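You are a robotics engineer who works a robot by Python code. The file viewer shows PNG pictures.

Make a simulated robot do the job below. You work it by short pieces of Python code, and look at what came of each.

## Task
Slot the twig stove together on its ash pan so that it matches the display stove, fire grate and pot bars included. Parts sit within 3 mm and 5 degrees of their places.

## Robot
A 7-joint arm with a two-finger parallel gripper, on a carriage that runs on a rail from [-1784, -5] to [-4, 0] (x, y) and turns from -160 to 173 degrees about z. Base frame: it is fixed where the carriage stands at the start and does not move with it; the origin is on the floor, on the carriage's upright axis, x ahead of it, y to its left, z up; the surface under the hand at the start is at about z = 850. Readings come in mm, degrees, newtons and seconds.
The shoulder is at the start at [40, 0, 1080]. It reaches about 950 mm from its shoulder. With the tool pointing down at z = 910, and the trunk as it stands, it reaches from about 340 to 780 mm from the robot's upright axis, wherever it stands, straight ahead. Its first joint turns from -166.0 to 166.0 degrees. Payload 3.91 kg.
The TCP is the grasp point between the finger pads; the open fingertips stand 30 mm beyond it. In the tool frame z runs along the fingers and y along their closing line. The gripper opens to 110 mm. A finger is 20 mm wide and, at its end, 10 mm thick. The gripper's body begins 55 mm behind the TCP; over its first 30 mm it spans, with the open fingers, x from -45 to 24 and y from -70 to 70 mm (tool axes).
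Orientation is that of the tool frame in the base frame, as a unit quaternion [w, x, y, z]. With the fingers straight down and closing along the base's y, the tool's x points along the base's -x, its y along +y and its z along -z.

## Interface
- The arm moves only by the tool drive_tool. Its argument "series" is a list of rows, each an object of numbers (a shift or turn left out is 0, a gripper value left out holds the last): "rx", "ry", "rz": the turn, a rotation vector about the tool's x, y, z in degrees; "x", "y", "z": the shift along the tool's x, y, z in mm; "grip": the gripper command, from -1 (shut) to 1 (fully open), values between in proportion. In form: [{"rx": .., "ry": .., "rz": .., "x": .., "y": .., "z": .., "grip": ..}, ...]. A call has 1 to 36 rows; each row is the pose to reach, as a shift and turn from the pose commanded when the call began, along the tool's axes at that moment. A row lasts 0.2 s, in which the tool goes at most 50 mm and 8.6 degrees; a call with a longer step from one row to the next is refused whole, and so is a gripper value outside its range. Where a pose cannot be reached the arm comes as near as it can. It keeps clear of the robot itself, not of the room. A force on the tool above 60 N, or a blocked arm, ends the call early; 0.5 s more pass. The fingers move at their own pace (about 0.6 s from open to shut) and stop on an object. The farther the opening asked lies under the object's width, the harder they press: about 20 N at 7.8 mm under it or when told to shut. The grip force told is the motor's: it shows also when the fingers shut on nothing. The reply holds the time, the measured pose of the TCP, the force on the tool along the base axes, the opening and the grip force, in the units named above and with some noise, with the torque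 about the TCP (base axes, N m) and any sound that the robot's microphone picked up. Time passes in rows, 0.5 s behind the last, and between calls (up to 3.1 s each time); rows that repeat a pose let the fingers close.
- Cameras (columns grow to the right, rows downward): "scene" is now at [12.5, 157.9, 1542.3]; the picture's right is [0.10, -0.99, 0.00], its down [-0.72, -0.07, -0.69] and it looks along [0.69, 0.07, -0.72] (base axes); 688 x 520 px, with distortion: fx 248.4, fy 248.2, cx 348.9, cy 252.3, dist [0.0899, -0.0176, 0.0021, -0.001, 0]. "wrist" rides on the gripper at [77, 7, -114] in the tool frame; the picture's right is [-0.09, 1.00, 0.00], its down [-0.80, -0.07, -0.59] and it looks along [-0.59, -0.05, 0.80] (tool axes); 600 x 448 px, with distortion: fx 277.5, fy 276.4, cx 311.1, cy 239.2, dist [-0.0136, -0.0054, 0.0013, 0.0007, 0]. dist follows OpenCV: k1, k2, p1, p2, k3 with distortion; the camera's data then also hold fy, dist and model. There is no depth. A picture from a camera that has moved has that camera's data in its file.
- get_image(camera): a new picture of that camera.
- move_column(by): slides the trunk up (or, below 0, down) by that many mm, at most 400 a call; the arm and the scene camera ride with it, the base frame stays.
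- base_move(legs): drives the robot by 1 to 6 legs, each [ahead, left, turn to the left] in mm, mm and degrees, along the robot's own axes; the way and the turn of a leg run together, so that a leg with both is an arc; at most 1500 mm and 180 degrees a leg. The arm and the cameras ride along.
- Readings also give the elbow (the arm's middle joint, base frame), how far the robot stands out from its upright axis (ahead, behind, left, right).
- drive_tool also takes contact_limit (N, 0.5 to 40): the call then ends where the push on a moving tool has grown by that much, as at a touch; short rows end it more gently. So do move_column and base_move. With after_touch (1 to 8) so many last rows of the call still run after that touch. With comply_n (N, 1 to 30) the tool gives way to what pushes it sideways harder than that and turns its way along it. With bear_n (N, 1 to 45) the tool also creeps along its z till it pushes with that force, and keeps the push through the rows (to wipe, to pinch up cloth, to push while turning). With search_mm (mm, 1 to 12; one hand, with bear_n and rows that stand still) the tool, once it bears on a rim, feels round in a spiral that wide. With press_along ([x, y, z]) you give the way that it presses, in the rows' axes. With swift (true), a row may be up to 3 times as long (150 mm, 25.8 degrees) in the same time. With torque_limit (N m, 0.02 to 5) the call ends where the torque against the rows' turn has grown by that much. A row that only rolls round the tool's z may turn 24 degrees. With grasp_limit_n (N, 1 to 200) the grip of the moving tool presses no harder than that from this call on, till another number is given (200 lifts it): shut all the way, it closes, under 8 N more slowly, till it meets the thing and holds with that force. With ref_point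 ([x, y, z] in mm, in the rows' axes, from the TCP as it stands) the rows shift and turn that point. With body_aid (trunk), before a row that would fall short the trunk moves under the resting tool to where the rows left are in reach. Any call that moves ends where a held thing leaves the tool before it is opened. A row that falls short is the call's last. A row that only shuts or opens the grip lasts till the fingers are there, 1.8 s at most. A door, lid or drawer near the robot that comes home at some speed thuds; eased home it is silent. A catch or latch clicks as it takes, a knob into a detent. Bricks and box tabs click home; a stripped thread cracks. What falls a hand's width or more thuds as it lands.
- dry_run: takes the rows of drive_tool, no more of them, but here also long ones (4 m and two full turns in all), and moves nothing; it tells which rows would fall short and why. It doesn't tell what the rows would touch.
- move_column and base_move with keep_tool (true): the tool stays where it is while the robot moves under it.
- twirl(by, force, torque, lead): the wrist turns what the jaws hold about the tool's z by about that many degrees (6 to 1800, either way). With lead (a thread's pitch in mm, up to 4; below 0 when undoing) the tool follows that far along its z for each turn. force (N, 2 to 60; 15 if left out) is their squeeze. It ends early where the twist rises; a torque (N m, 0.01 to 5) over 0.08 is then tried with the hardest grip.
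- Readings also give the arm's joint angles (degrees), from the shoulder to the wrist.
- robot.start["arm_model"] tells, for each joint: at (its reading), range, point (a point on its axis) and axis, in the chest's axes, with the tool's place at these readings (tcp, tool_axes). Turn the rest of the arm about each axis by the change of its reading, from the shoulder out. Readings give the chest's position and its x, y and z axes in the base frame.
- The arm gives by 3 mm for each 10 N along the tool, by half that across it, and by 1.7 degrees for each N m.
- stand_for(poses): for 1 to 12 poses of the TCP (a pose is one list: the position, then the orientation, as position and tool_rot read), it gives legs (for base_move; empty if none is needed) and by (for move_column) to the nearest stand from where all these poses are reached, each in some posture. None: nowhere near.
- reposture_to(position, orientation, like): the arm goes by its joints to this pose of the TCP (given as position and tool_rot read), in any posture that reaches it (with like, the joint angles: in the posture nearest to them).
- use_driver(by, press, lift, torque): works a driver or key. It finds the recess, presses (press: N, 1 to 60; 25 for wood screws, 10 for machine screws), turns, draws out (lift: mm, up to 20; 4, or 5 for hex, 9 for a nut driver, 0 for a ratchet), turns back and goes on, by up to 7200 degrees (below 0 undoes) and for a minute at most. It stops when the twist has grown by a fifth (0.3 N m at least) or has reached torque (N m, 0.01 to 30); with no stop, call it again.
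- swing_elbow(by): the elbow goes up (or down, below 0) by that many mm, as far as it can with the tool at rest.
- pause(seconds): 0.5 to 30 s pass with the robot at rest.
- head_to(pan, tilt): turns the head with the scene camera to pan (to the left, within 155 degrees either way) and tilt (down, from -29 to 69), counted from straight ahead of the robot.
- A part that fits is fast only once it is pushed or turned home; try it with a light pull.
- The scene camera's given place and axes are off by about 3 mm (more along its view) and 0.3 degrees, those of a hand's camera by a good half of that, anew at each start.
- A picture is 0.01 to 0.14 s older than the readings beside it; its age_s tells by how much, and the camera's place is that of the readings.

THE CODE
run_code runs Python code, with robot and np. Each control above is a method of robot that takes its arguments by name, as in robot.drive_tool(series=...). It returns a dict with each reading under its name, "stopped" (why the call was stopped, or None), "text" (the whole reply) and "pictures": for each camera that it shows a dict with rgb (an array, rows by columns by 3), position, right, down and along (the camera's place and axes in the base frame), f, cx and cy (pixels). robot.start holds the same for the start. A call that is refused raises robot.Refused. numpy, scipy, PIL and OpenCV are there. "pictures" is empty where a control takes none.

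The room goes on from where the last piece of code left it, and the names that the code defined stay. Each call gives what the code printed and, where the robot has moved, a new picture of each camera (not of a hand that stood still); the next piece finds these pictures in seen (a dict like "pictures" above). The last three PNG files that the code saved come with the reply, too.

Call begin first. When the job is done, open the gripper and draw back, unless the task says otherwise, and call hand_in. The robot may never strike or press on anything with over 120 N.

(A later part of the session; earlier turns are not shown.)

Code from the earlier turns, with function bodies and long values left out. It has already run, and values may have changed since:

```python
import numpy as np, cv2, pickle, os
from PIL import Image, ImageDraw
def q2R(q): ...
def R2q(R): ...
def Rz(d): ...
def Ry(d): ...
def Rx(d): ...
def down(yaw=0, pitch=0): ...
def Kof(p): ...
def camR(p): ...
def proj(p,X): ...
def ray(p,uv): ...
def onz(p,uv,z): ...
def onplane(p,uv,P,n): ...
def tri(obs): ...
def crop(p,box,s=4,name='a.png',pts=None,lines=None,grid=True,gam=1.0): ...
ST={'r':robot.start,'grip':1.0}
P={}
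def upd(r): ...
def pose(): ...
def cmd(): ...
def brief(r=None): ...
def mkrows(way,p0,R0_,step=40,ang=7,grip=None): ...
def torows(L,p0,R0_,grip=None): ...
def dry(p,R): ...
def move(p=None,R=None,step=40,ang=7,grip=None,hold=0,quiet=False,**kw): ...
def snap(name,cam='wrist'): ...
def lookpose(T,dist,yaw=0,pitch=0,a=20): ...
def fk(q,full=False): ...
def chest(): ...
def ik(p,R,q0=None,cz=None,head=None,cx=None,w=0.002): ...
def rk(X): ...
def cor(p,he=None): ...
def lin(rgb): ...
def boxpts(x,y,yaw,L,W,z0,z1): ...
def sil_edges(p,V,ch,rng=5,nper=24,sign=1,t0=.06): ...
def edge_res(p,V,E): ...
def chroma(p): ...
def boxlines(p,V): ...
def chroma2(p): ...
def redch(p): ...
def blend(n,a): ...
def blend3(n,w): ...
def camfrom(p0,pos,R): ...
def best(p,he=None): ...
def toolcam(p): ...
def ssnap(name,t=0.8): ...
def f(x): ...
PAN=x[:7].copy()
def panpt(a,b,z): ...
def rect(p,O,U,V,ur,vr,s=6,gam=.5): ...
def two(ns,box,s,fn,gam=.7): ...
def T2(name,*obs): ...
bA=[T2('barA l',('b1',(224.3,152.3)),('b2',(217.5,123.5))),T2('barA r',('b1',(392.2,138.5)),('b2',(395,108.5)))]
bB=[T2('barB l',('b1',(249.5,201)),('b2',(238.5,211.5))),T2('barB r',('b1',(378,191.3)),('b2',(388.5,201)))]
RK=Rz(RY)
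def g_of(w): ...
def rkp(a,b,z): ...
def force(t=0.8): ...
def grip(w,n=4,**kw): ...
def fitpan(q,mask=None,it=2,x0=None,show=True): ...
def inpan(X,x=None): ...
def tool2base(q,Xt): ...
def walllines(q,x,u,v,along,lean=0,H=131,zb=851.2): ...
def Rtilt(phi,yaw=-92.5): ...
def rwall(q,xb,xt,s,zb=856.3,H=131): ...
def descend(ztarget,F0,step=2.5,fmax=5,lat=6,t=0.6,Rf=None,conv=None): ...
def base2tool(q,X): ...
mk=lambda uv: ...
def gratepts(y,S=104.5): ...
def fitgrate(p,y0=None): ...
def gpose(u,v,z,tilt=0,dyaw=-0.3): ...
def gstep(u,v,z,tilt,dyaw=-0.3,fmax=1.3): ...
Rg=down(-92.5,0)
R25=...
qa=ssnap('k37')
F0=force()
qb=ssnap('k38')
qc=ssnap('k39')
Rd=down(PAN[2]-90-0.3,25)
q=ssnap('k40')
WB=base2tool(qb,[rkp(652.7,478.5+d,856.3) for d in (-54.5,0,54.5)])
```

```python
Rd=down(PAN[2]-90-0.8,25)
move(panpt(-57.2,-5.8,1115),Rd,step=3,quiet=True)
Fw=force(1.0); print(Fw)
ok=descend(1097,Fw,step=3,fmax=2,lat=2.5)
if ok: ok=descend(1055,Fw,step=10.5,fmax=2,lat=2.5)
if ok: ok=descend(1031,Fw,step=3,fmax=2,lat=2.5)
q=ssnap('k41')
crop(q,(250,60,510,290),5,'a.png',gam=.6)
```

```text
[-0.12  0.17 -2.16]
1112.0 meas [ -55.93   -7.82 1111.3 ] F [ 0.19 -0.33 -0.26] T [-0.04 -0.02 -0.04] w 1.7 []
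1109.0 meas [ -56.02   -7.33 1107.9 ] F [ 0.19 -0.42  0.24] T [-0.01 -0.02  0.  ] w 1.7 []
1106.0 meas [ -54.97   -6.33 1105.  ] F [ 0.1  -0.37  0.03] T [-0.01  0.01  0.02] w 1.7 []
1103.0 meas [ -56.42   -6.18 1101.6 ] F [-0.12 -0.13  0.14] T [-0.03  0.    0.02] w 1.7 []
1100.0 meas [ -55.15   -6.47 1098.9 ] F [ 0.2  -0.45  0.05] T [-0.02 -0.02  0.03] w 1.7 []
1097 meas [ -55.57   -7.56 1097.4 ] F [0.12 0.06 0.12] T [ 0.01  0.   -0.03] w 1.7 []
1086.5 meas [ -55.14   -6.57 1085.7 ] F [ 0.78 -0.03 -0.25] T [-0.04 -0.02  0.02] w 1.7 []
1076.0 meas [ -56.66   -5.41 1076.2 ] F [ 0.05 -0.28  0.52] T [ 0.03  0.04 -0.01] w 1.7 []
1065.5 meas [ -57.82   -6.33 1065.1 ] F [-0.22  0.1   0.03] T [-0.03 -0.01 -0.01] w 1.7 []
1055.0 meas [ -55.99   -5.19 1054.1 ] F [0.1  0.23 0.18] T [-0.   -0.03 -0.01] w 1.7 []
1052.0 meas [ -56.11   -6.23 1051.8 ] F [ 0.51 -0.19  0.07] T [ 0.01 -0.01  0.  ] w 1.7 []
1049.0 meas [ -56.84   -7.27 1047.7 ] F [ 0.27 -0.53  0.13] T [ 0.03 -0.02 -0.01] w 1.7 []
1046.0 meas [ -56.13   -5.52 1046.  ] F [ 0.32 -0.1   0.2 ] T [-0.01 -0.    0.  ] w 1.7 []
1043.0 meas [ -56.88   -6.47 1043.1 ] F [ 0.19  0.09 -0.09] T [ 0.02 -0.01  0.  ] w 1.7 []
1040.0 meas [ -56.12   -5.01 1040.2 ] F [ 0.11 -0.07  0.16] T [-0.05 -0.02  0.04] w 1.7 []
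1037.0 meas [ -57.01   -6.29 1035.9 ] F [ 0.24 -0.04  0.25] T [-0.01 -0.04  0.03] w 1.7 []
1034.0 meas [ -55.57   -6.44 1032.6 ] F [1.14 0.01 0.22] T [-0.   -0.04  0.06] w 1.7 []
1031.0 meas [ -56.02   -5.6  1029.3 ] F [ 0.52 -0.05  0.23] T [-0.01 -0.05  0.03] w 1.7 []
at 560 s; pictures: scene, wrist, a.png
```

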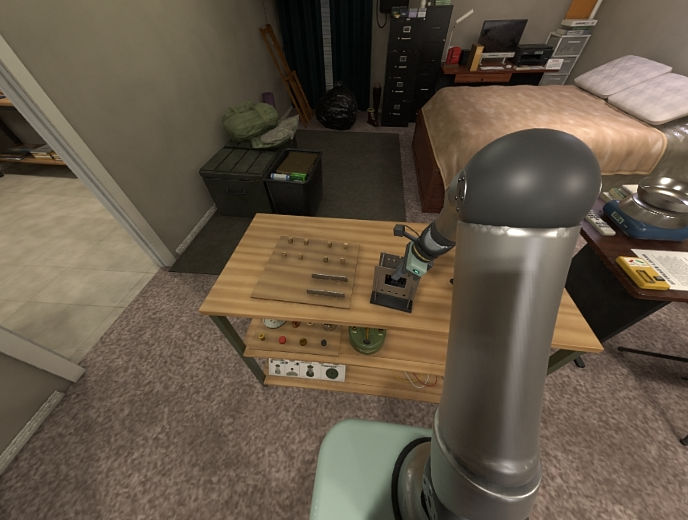

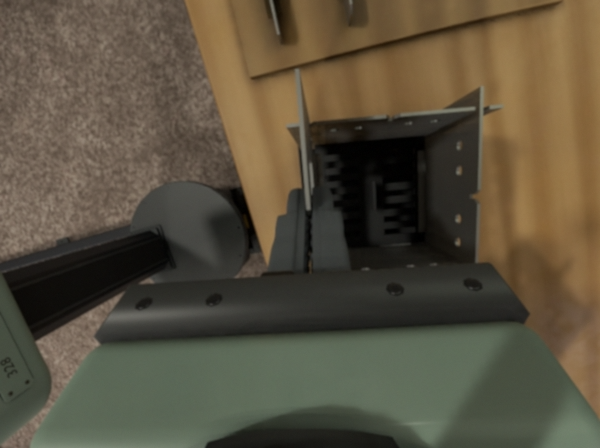

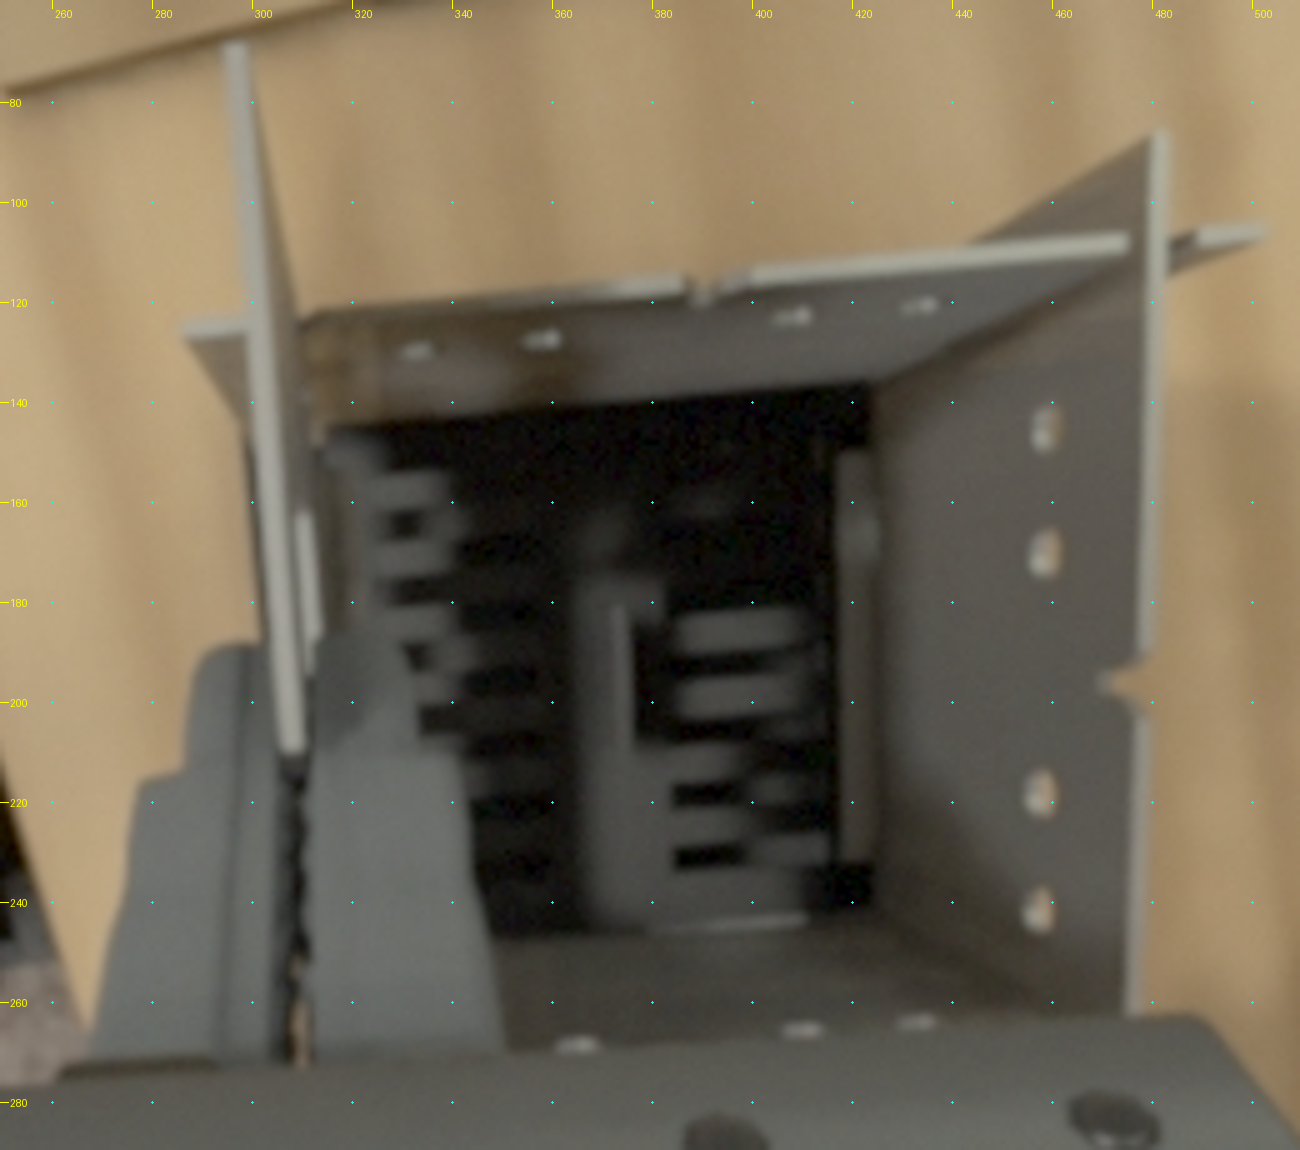

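```python
move(panpt(-56.8,-5.8,1031),Rd,quiet=True)
ok=descend(1019,Fw,step=4,fmax=2,lat=2.5)
if ok: ok=descend(1007,Fw,step=1.5,fmax=1.5,lat=2.5)
if ok: ok=descend(993,Fw,step=3.5,fmax=2,lat=2.5)
if ok: ok=descend(981,Fw,step=1.5,fmax=2,lat=2.5)
if ok: descend(975,Fw,step=.8,fmax=1.8,lat=3)
```

```text
1027.0 meas [ -54.26   -5.19 1026.3 ] F [ 0.27 -0.1  -0.07] T [-0.01 -0.02  0.01] w 1.7 []
1023.0 meas [ -55.52   -6.12 1022.7 ] F [ 0.02 -0.32  0.25] T [-0.02 -0.    0.  ] w 1.7 []
1019 meas [ -56.52   -6.2  1018.4 ] F [ 2.22 -0.11  0.17] T [ 0.   -0.06  0.12] w 1.7 []
1017.5 meas [ -57.02   -5.07 1017.4 ] F [ 1.18 -0.21  0.61] T [-0.03 -0.02  0.02] w 1.7 []
1016.0 meas [ -56.38   -5.26 1015.9 ] F [ 0.39  0.2  -0.13] T [ 0.01 -0.01  0.01] w 1.7 []
1014.5 meas [ -57.01   -5.17 1015.1 ] F [ 0.09 -0.4   0.06] T [ 0.    0.   -0.04] w 1.7 []
1013.0 meas [ -57.     -6.38 1013.  ] F [ 0.19 -0.56 -0.06] T [-0.1  -0.01  0.02] w 1.7 []
1011.5 meas [ -55.87   -5.27 1011.2 ] F [ 0.09 -0.21 -0.42] T [-0.05  0.01  0.01] w 1.7 []
1010.0 meas [ -56.58   -5.3  1009.  ] F [ 0.27 -0.19 -0.37] T [-0.07  0.04  0.01] w 1.7 []
1008.5 meas [ -56.24   -6.05 1008.3 ] F [-0.25 -0.41  0.24] T [-0.04  0.01  0.  ] w 1.7 []
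1007.0 meas [ -56.27   -6.46 1007.6 ] F [ 0.28 -0.12 -0.11] T [-0.02 -0.01  0.  ] w 1.7 []
1003.5 meas [ -55.77   -5.86 1001.6 ] F [ 0.09 -0.12  0.3 ] T [ 0.01 -0.04  0.  ] w 1.7 []
1000.0 meas [ -55.78   -5.77 1000.2 ] F [-0.04 -0.03  0.19] T [-0.04 -0.02  0.01] w 1.7 []
996.5 meas [-56.09  -6.93 995.6 ] F [-0.12 -0.26 -0.31] T [0.01 0.   0.01] w 1.7 []
993.0 meas [-55.8   -5.67 992.  ] F [ 0.21 -0.18  0.2 ] T [-0.    0.01  0.02] w 1.7 []
991.5 meas [-56.07  -5.31 991.2 ] F [-0.04 -0.42  0.34] T [-0.05  0.03 -0.02] w 1.7 []
990.0 meas [-55.45  -6.52 990.  ] F [ 0.2  -0.57  0.15] T [-0.02  0.03  0.03] w 1.7 []
988.5 meas [-56.17  -4.72 988.5 ] F [ 0.08 -0.43  0.36] T [-0.06  0.04 -0.01] w 1.7 []
987.0 meas [-56.66  -5.41 986.1 ] F [ 0.38 -0.43 -0.08] T [-0.1  -0.03 -0.02] w 1.7 []
985.5 meas [-57.3   -5.83 984.4 ] F [ 1.2  -0.07  0.59] T [-0.02 -0.04  0.08] w 1.7 []
984.0 meas [-56.09  -5.21 982.7 ] F [ 0.73 -0.37  0.41] T [-0.02 -0.03  0.03] w 1.7 []
982.5 meas [-56.83  -6.15 982.4 ] F [-0.1  -0.14  0.06] T [-0.    0.02 -0.01] w 1.7 []
981.0 meas [-55.84  -5.47 979.8 ] F [-0.06 -0.28  0.1 ] T [ 0.04  0.02 -0.01] w 1.7 []
980.2 meas [-55.82  -5.57 979.5 ] F [-0.1  -0.09  0.16] T [-0.02  0.02  0.01] w 1.7 []
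979.4 meas [-56.34  -6.07 979.  ] F [ 0.22 -0.03  0.21] T [-0.03  0.    0.03] w 1.7 []
978.6 meas [-56.34  -6.07 978.6 ] F [-0.15 -0.69  1.89] T [-0.03  0.05 -0.02] w 1.7 []
at 589 s; pictures: scene, wrist
```

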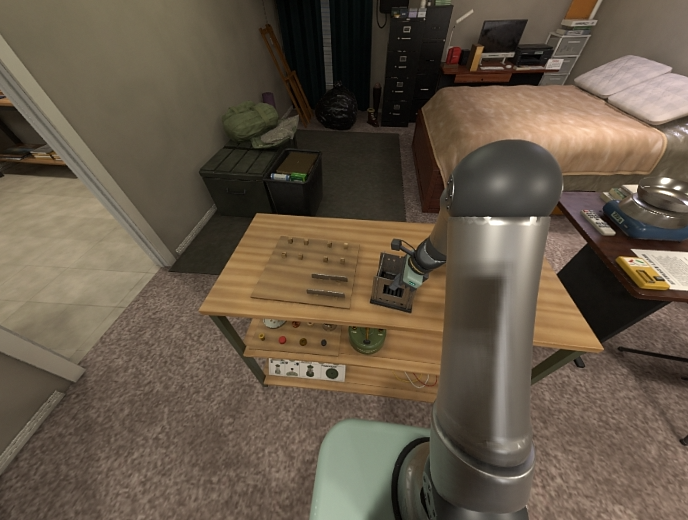

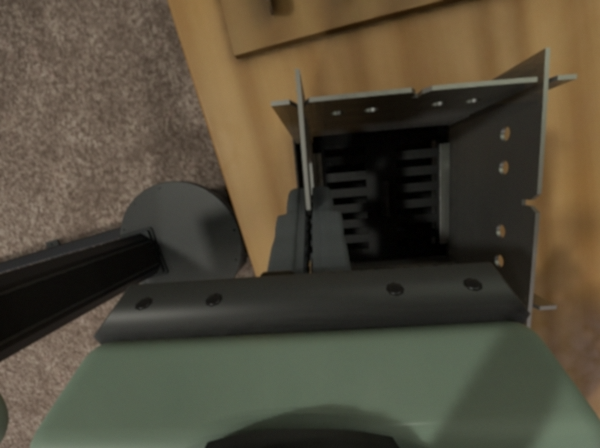

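```python
grip(8,quiet=True); grip(30,quiet=True)
move(panpt(-56.8,-33,1037),Rd,step=12,quiet=True)
move(panpt(-5,15,1075),down(PAN[2]-90,5),grip=1,quiet=True); q=ssnap('k42')
crop(q,(190,20,440,270),5,'a.png',gam=.6)
print(rk(bA),rk(bB))
move(rkp(500,250,1075),Rg,grip=g_of(30),quiet=True)
move(rkp(492,308.7,935),Rg,step=20); q=ssnap('k43')
def barline(q,x,s,z=885.6): return [proj(q,np.linspace(rkp(x,s-61.5,z),rkp(x,s+61.5,z),8))]
crop(q,(200,20,440,290),4,'b.png',lines=barline(q,492,308.7)+barline(q,560.4,308.9),gam=.7)
```

```text
[[492.07 247.22 885.55]
 [492.22 370.26 885.64]] [[560.29 247.62 886.11]
 [560.51 370.19 885.97]]
t 599.3 pos [506.1 287.4 934.1] rpy [ -0.24   0.08 -92.76] F [-0.1, 0.2, -0.3] T [0.01, -0.02, 0.01] w 29.8 gf 0.1 stop None
at 600 s; pictures: scene, wrist, a.png, b.png
```

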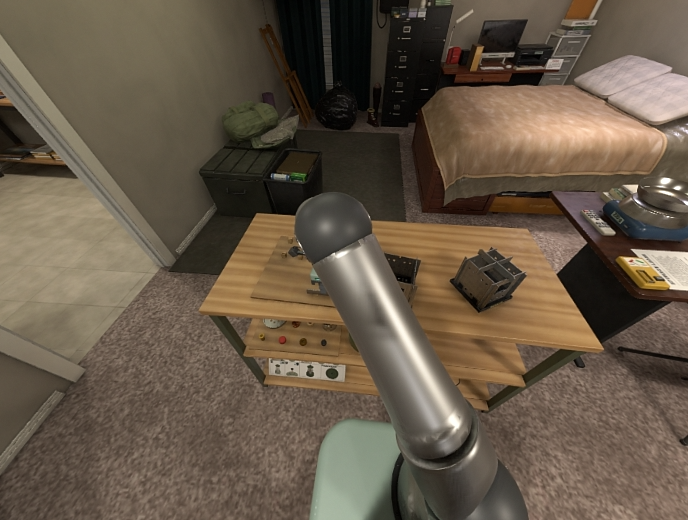

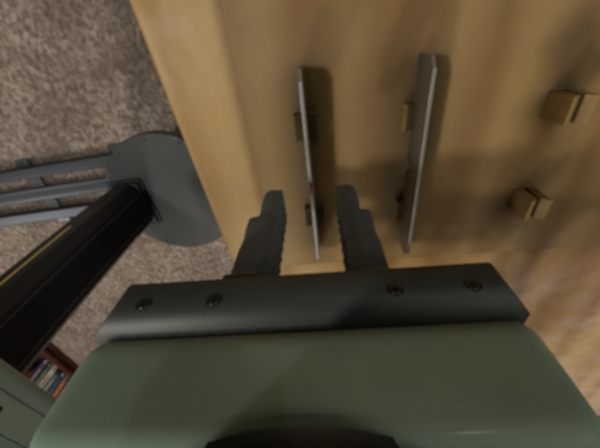

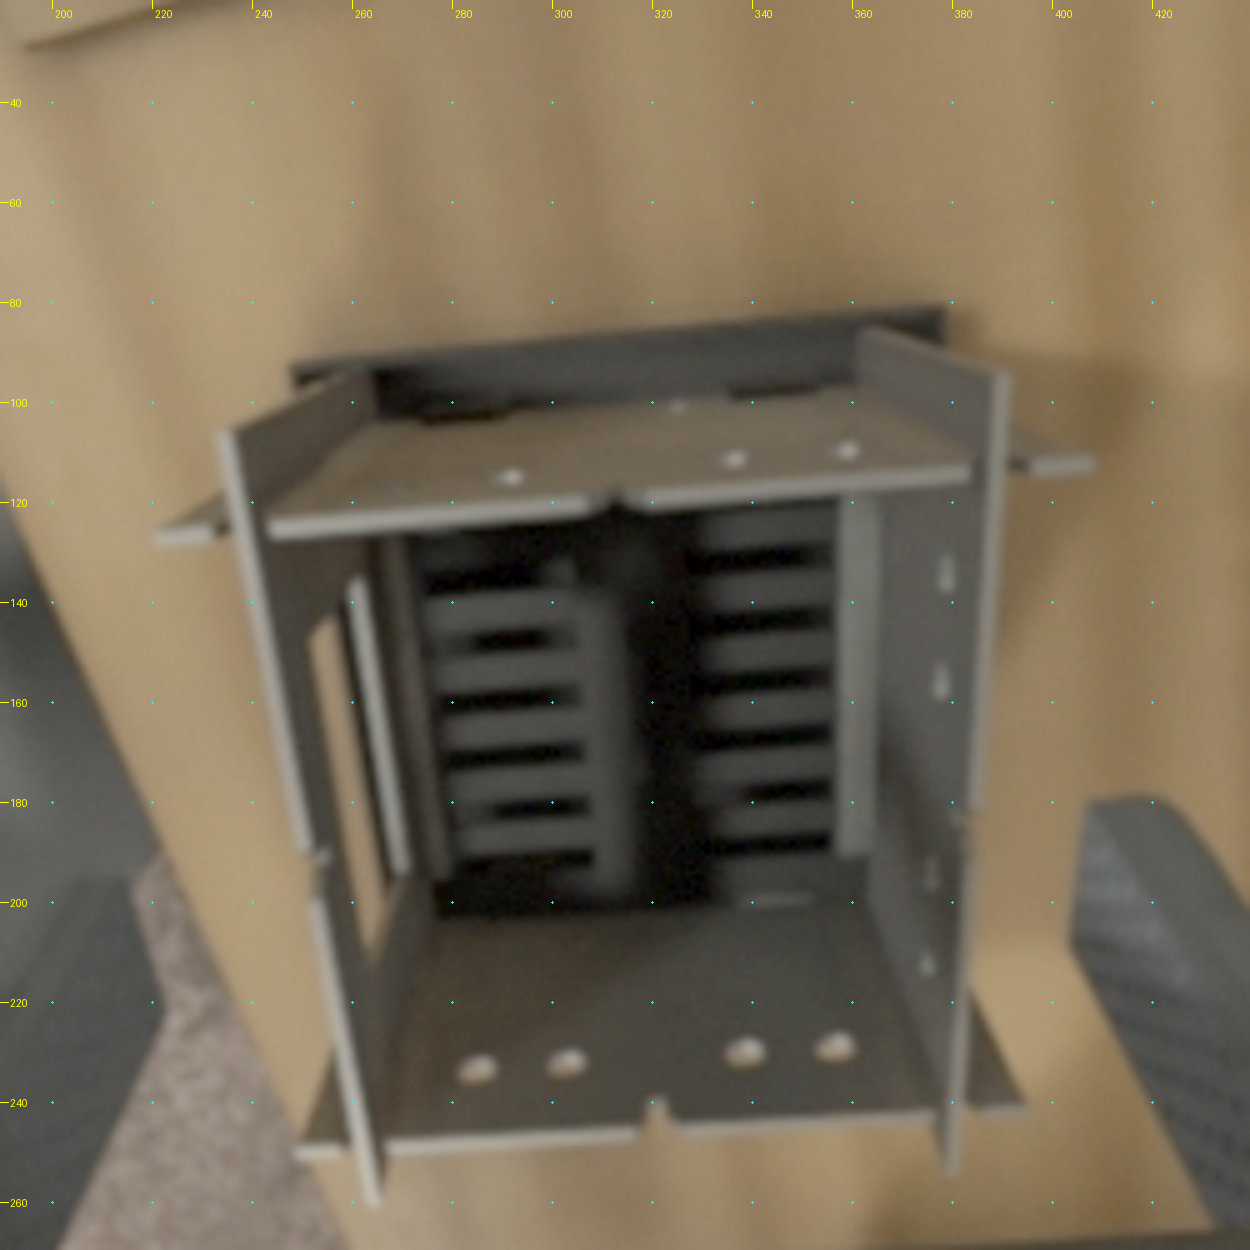

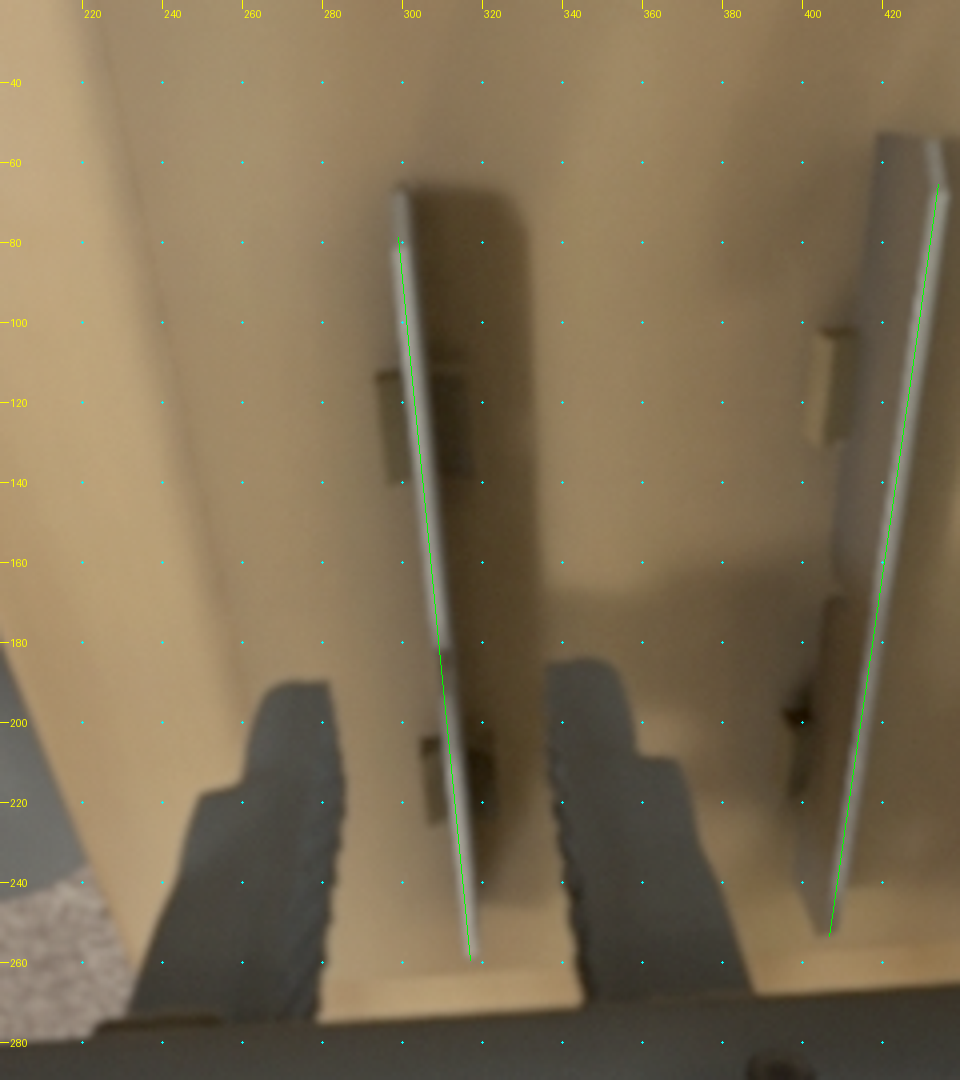

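```python
qq=best(P['k42'])
print('notches',inpan(onz(qq,[(306.7,120.7),(316.5,120),(316.7,246.3),(325.3,245.7),(250.3,190),(252.7,199.5),(384.7,181.3),(384,190.5)],982)).T[:2])
print('corners',inpan(onz(qq,[(220.3,127.7),(408.7,112.3),(248.7,250.3),(395,241.3),(234.7,105.7),(264.3,260.5),(390,94.3),(379.7,254.5)],982)).T[:2])
print('pan',inpan(onz(qq,[(247.5,92.5),(379,80.7)],862.15)))
print('barA',rk(onz(q,[(299,81.3),(309.3,181),(310.5,193),(317.3,259.5)],885.6)).T[:2])
move(rkp(491.8,308.0,908),Rg,step=10,quiet=True); move(rkp(491.8,308.0,898.5),Rg,step=4,quiet=True); qa=ssnap('k44'); F0=force()
grip(12,quiet=True); grip(0); print((force()-F0)@RK); qb=ssnap('k45')
for dz in (3,15):
    move(rkp(491.8,308.0,898.5+dz),Rg,step=4,quiet=True); print(dz,(force()-F0)@RK,ST['r']['gripper_width'])
move(rkp(491.8,308.0,1050),Rg,step=20,quiet=True)
Ra=down(PAN[2]-90-0.7,0)
move(panpt(-2,0.5,1050),Ra,step=20,quiet=True)
move(panpt(-2,0.5,1030),Ra,step=8); q=ssnap('k46')
Image.fromarray(np.hstack([np.array(crop(q_,(275,60,345,280),5,None,gam=.7)) for q_ in (qa,qb)])).save('a.png')
crop(q,(170,40,450,280),4.5,'b.png',gam=.6)
```

```text
notches [[ -4.08   2.95  -4.98   2.9  -54.82 -54.48  53.8   53.63]
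 [ 53.42  53.3  -54.43 -54.42   4.72  -3.73   3.04  -4.79]]
corners [[-67.15  68.17 -68.07  65.99 -53.4  -55.65  54.35  52.82]
 [ 54.18  53.03 -53.67 -54.82  67.66 -66.39  65.62 -68.33]]
pan [[-68.39  70.33 862.15]
 [ 71.11  69.49 862.15]]
barA [[491.88 492.06 492.06 492.17]
 [369.12 313.02 304.54 247.29]]
t 606.3 pos [504.8 286.1 898. ] rpy [ -0.24   0.08 -92.76] F [0.0, 0.3, 0.1] T [0.03, 0.01, 0.01] w 1.7 gf 20.6 stop None
   > mean force: [-0.08, 0.06, -0.06]
[ 0.22 -0.17  0.33]
3 [-0.18 -0.09 -0.3 ] 1.7
15 [ 0.25 -0.46 -0.19] 1.7
t 616.8 pos [ 551.6   50.2 1029.4] rpy [  -0.23   -0.1  -100.39] F [0.6, 0.4, 0.7] T [-0.01, -0.01, 0.02] w 1.7 gf 19.7 stop None
at 618 s; pictures: scene, wrist, a.png, b.png
```

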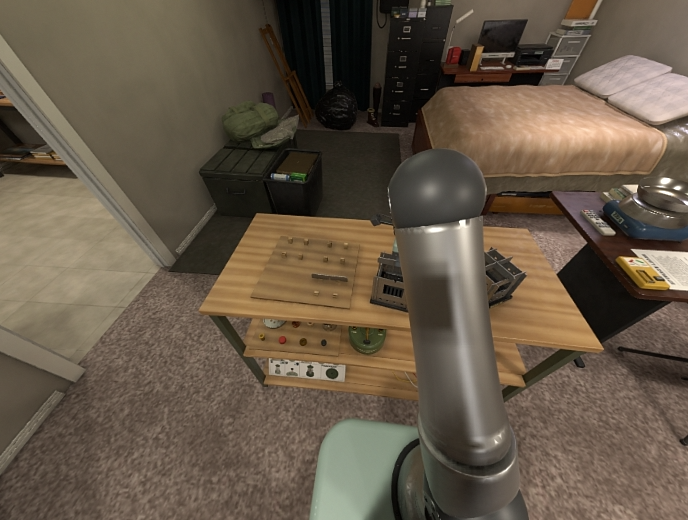

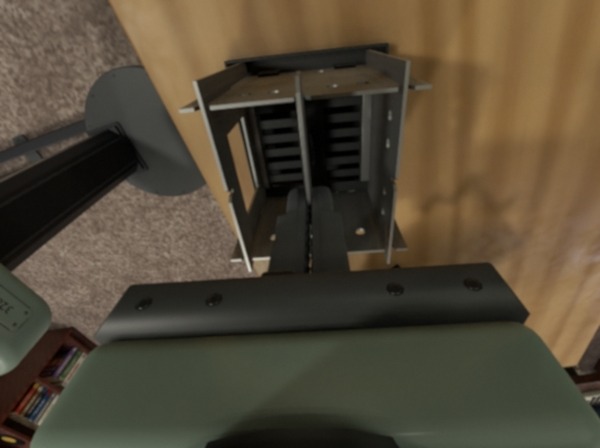

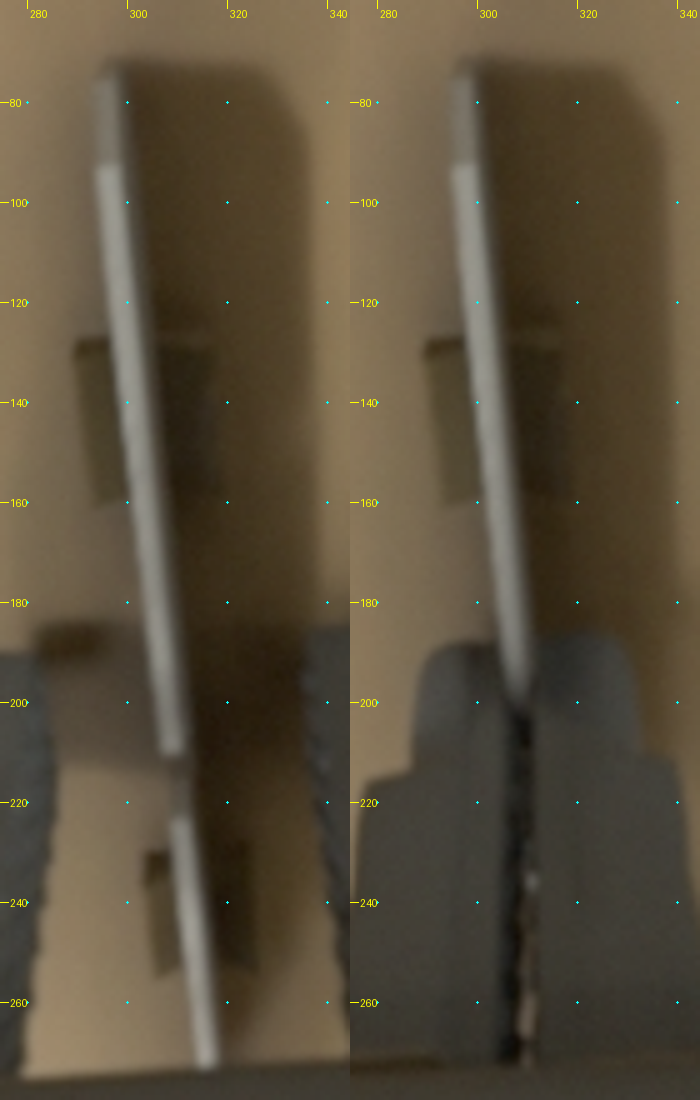

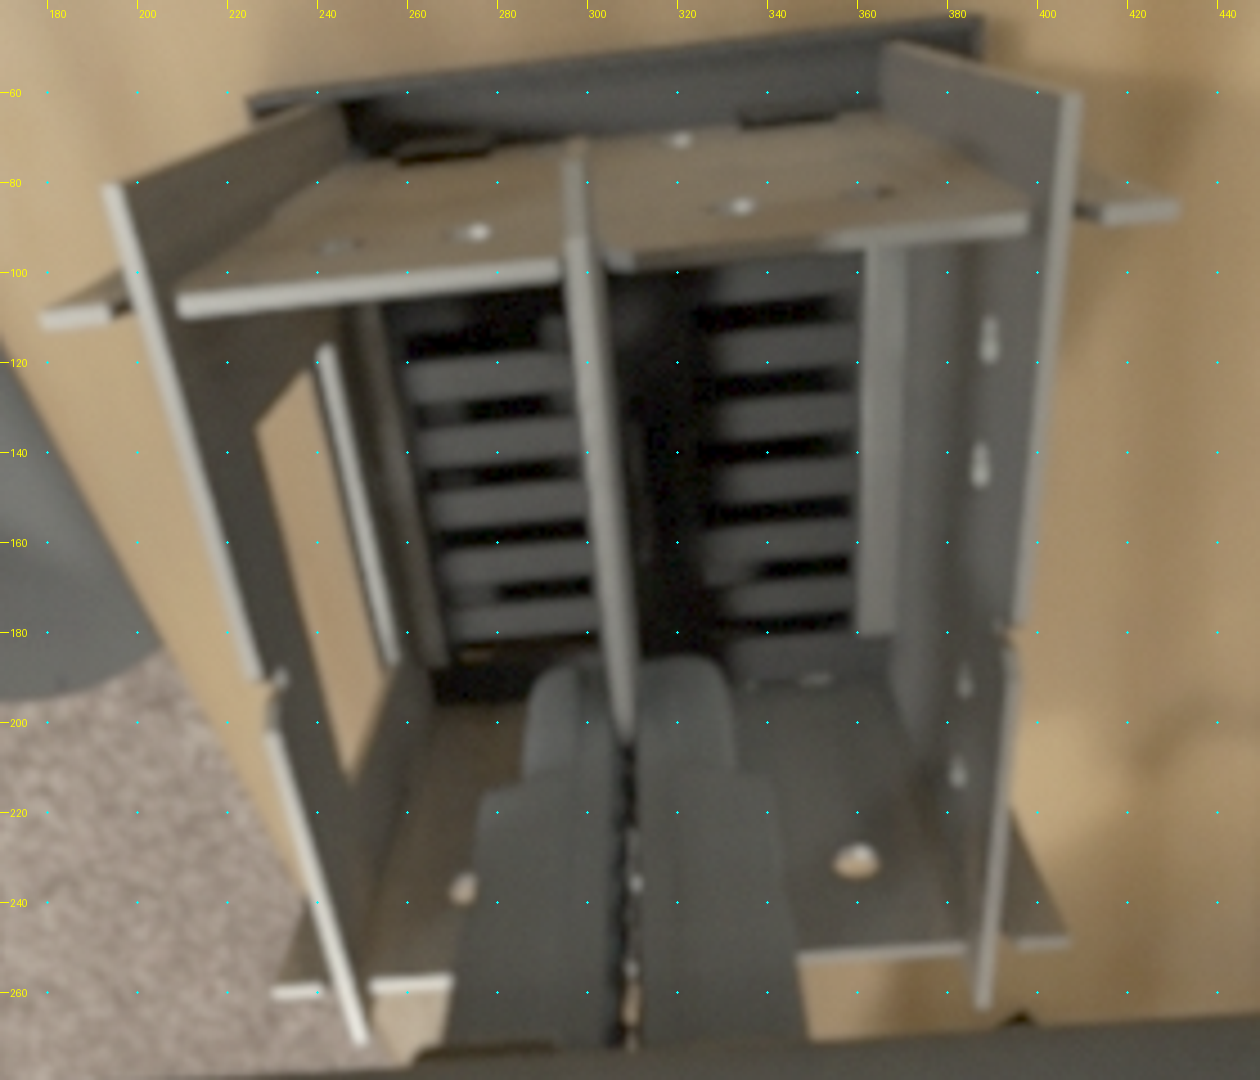

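```python
a=onz(qa,[(296,92.7),(309,210.3),(310.3,223)],885.6); print(rk(a))
ctr=(a[1]+a[2])/2; BT=base2tool(qa,ctr); print(BT)
WB=np.array([[BT[0]+d,0.45,BT[2]+29] for d in (-54.5,0,54.5)])
for z_ in (981,982,983):
    c=inpan(onz(q,[(178.3,110.7),(431.5,86),(230,260),(407,248.7),(194.5,80.5),(249.7,271.3),(407.7,60.3),(388,263.3),(226.3,190.3),(229.7,202),(396,178.5),(394.7,189)],z_))
    m=(c[0::2]+c[1::2])/2; print(z_,np.linalg.norm(c[0::2]-c[1::2],axis=1),'\n',m[:,:2].ravel())
print(inpan(tool2base(q,WB)))
print('pan',inpan(onz(q,[(224,61.5),(388.3,43.3)],862.15)))
```

```text
[[491.92 368.36 885.6 ]
 [492.05 312.15 885.6 ]
 [492.01 304.11 885.6 ]]
[ 0.07  0.24 12.78]
981 [136.2  135.53 135.23 135.56   8.66   7.32] 
 [ -0.18  52.99  -1.32 -56.01 -55.51  -0.62  53.75  -2.7  -55.37  -0.57  53.42  -2.42]
982 [135.37 134.7  134.4  134.73   8.61   7.28] 
 [ -0.13  53.15  -1.27 -55.18 -55.12  -0.13  53.47  -2.2  -54.99  -0.08  53.13  -1.92]
983 [134.53 133.87 133.57 133.9    8.56   7.23] 
 [ -0.09  53.31  -1.21 -54.35 -54.74   0.36  53.18  -1.7  -54.6    0.41  52.85  -1.42]
[[ -1.56 -53.77 988.66]
 [ -0.94   0.73 988.51]
 [ -0.32  55.22 988.36]]
pan [[-69.08  69.57 862.15]
 [ 71.19  68.72 862.15]]
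at 618 s; pictures: none, as the robot has not moved
```

```python
move(panpt(-1.75,-1.1,1027),Ra,step=3,quiet=True)
Fw=force(1.0); print(Fw)
ok=descend(1015,Fw,step=1.5,fmax=1.5,lat=2.5)
if ok: descend(1008,Fw,step=.7,fmax=1.0,lat=3)
q=ssnap('k47'); crop(q,(170,40,450,280),4.5,'b.png',gam=.6)
```

```text
[ 0.01  0.1  -0.59]
1025.5 meas [   0.32   -0.89 1025.8 ] F [ 0.07  0.22 -0.09] T [0.01 0.01 0.01] w 1.7 []
1024.0 meas [  -0.39   -0.92 1023.3 ] F [-0.35 -0.21  0.27] T [ 0.02  0.   -0.04] w 1.7 []
1022.5 meas [  -0.79   -0.38 1020.4 ] F [ 0.36 -0.41 -0.01] T [ 0.02 -0.01 -0.02] w 1.7 []
1021.0 meas [  -0.8    -0.89 1020.7 ] F [ 0.05 -0.19 -0.01] T [ 0.    0.03 -0.01] w 1.7 []
1019.5 meas [  -1.26   -1.17 1019.2 ] F [ 0.02 -0.11  0.12] T [-0.01 -0.01 -0.02] w 1.7 []
1018.0 meas [  -0.9   -0.3 1016.6] F [ 0.09 -0.05  0.27] T [ 0.   -0.02 -0.03] w 1.7 []
1016.5 meas [  -1.16   -1.15 1016.  ] F [ 0.33 -0.13 -0.17] T [ 0.03 -0.01 -0.03] w 1.7 []
1015 meas [   1.16   -1.66 1013.7 ] F [-0.01  0.09  0.24] T [-0.02  0.02  0.02] w 1.7 []
1014.3 meas [  -3.08   -0.07 1013.3 ] F [ 0.02 -0.3  -0.2 ] T [-0.04 -0.01 -0.01] w 1.7 []
1013.6 meas [  -3.08   -0.07 1013.  ] F [-0.07 -0.08 -0.41] T [ 0.   -0.02 -0.01] w 1.7 []
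1012.9 meas [  -1.27    0.05 1012.2 ] F [0.09 0.19 2.37] T [ 0.11  0.01 -0.01] w 1.7 []
at 632 s; pictures: scene, wrist, b.png
```

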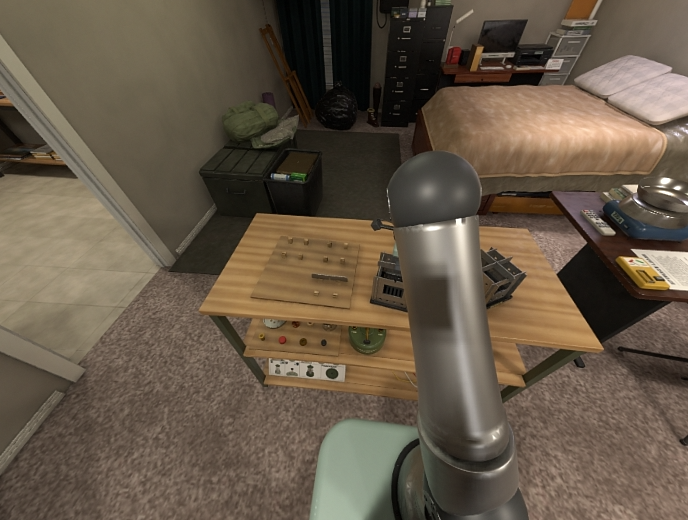

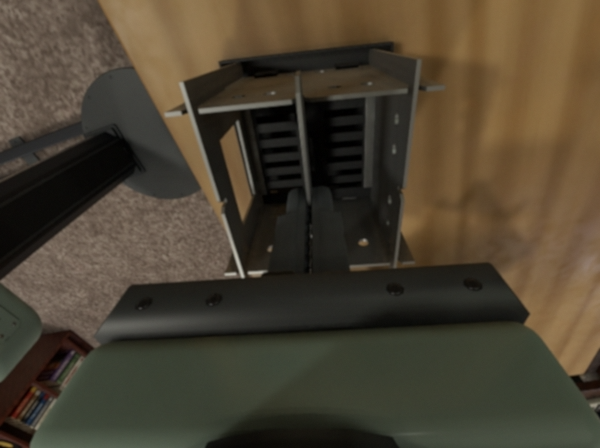

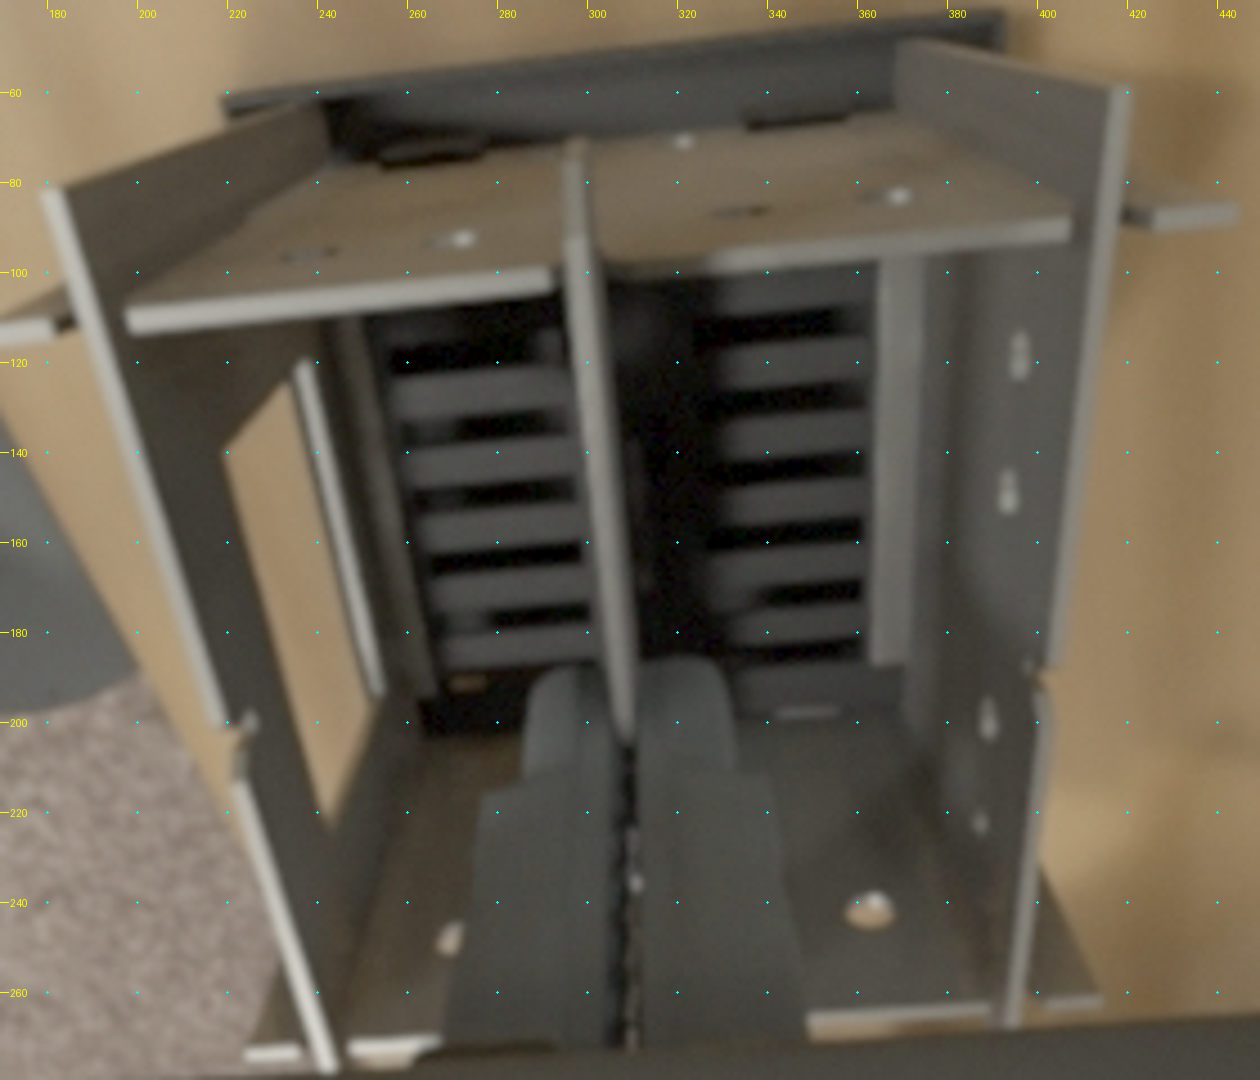

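```python
move(panpt(-1.75,-1.1,1013.3),Ra,quiet=True); print(force()-Fw)
grip(6,quiet=True); grip(24,quiet=True)
move(panpt(-1.75,-1.1,1060),Ra,step=10,quiet=True); q1=ssnap('k48')
crop(q1,(190,30,440,270),5,'a.png',gam=.6)
move(rkp(540,250,1075),Rg,grip=g_of(30),quiet=True)
move(rkp(560.3,326,1040),Rg,quiet=True)
move(rkp(560.3,326,935),Rg,step=20); q=ssnap('k49')
crop(q,(200,20,440,290),4,'b.png',lines=barline(q,560.4,308.9),gam=.7)
```

```text
[ 0.27 -0.09  1.21]
t 642.6 pos [574.  302.6 934.2] rpy [ -0.16  -0.33 -92.43] F [-0.4, 0.8, -0.9] T [-0.01, 0.0, -0.05] w 30.2 gf 0.0 stop None
at 643 s; pictures: scene, wrist, a.png, b.png
```

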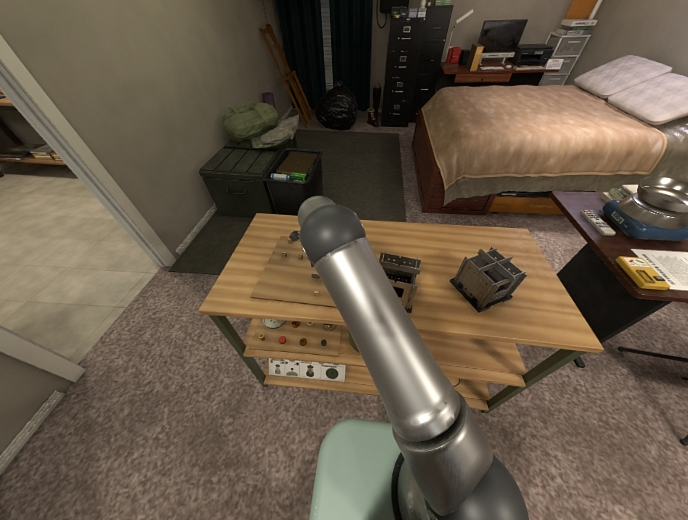

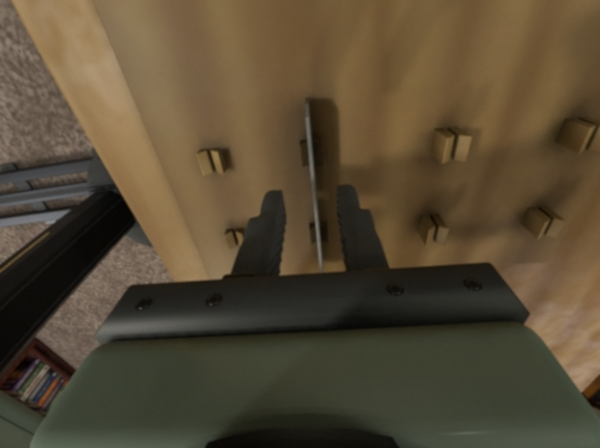

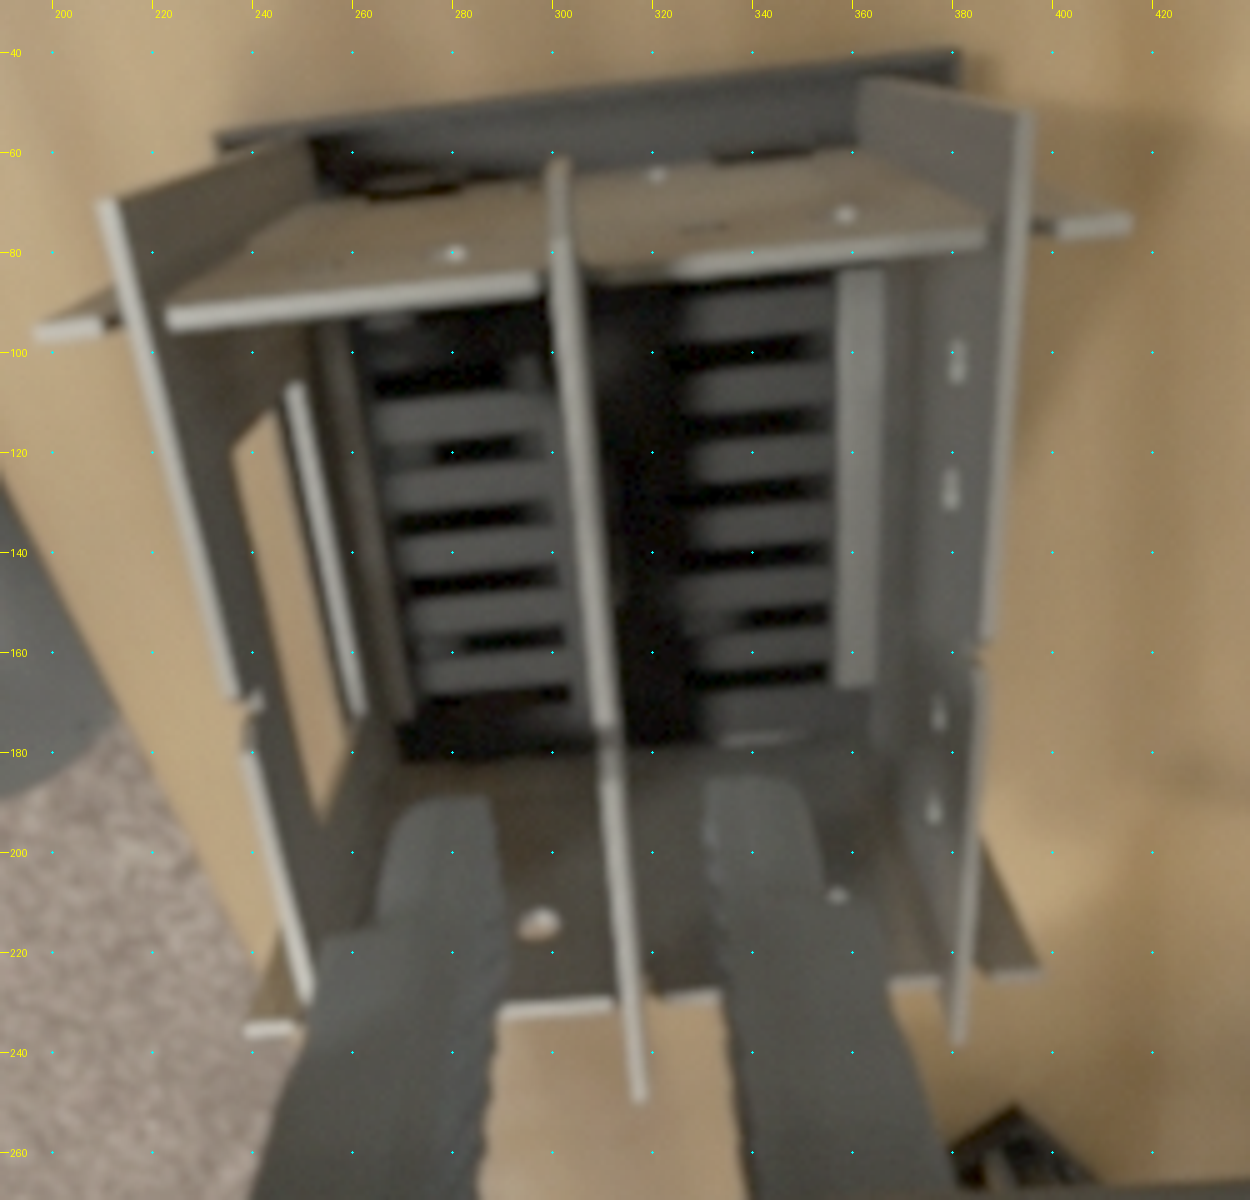

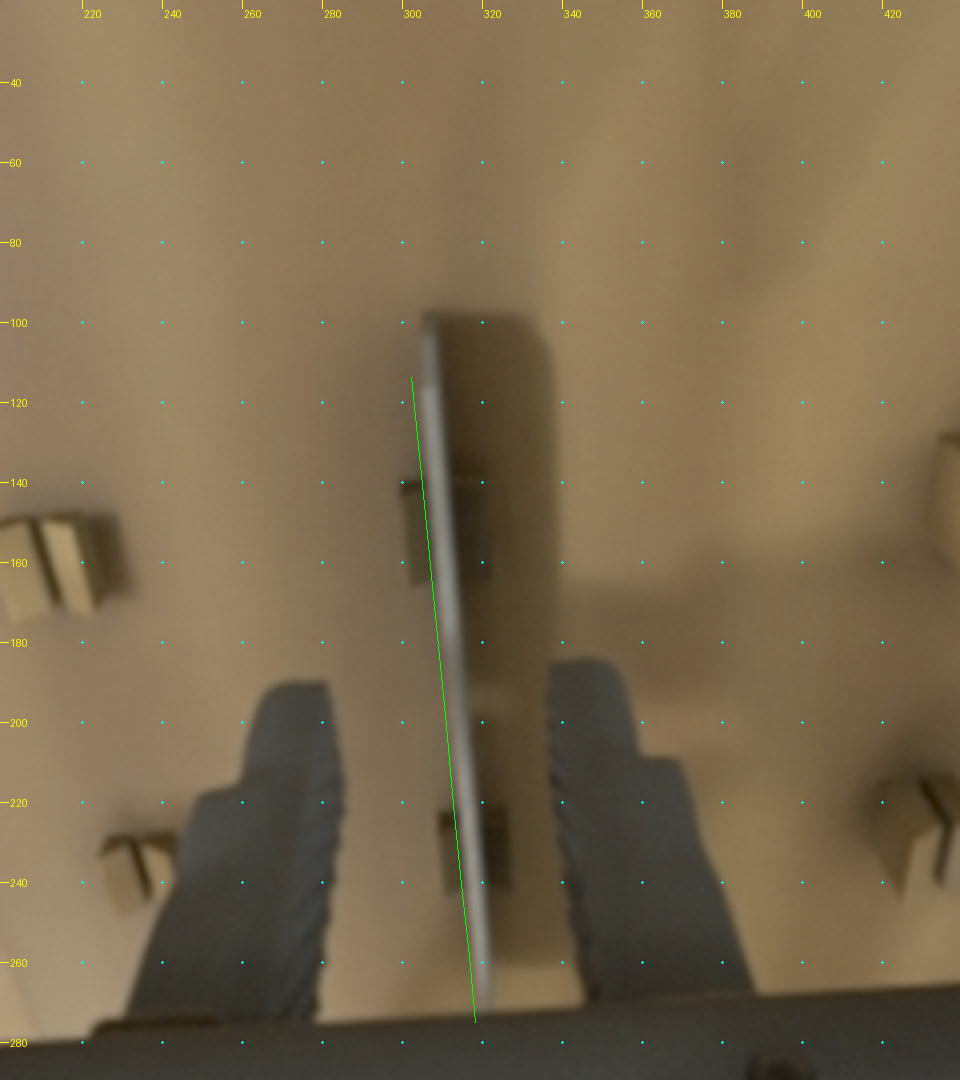

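```python
print('barB',rk(onz(q,[(306.8,116),(320.3,266)],885.6)).T[:2],'clips',rk(onz(q,[(299.7,140),(322,139.5),(309,222.5),(327,221.5)],865)).T[:2])
move(rkp(562.3,291,935),Rg,step=15,quiet=True); q0=ssnap('k50')
move(rkp(562.2,291,908),Rg,step=10,quiet=True); F0=force(); move(rkp(562.2,291,899.5),Rg,step=3,quiet=True); print(force()-F0); qa=ssnap('k51')
grip(12,quiet=True); grip(0); print((force()-F0)@RK); qb=ssnap('k52')
for dz in (3,15):
    move(rkp(562.2,291,899.5+dz),Rg,step=4,quiet=True); print(dz,(force()-F0)@RK,ST['r']['gripper_width'])
move(rkp(562.2,291,1070),Rg,step=20,quiet=True)
Rc_=down(PAN[2]-0.9,0)
move(panpt(16,-1,1070),Rc_,step=20,ang=5,quiet=True)
move(panpt(16,-1,1052),Rc_,step=8); q=ssnap('k53')
Image.fromarray(np.hstack([np.array(crop(q_,(275,20,345,280),4,None,gam=.7)) for q_ in (q0,qa,qb)])).save('a.png')
crop(q,(170,20,450,280),4.5,'b.png',gam=.6)
```

```text
barB [[562.71 562.61]
 [369.11 257.17]] clips [[555.97 570.5  556.13 570.34]
 [350.28 349.33 285.5  285.2 ]]
[-0.24 -0.14  0.45]
t 652.4 pos [574.7 265.9 897.4] rpy [ -0.16  -0.17 -92.43] F [0.1, 0.4, 0.2] T [0.02, -0.01, 0.03] w 1.5 gf 20.2 stop None
   > mean force: [-0.07, 0.04, -0.04]
[-0.53 -0.15  0.03]
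3 [-0.56 -0.35 -0.38] 1.5
15 [-0.33 -0.38 -0.59] 1.5
t 664.0 pos [ 567.    45.1 1049.9] rpy [ -0.02   0.23 -10.67] F [-1.1, 0.9, -0.7] T [-0.01, 0.02, 0.0] w 1.5 gf 20.0 stop None
at 665 s; pictures: scene, wrist, a.png, b.png
```

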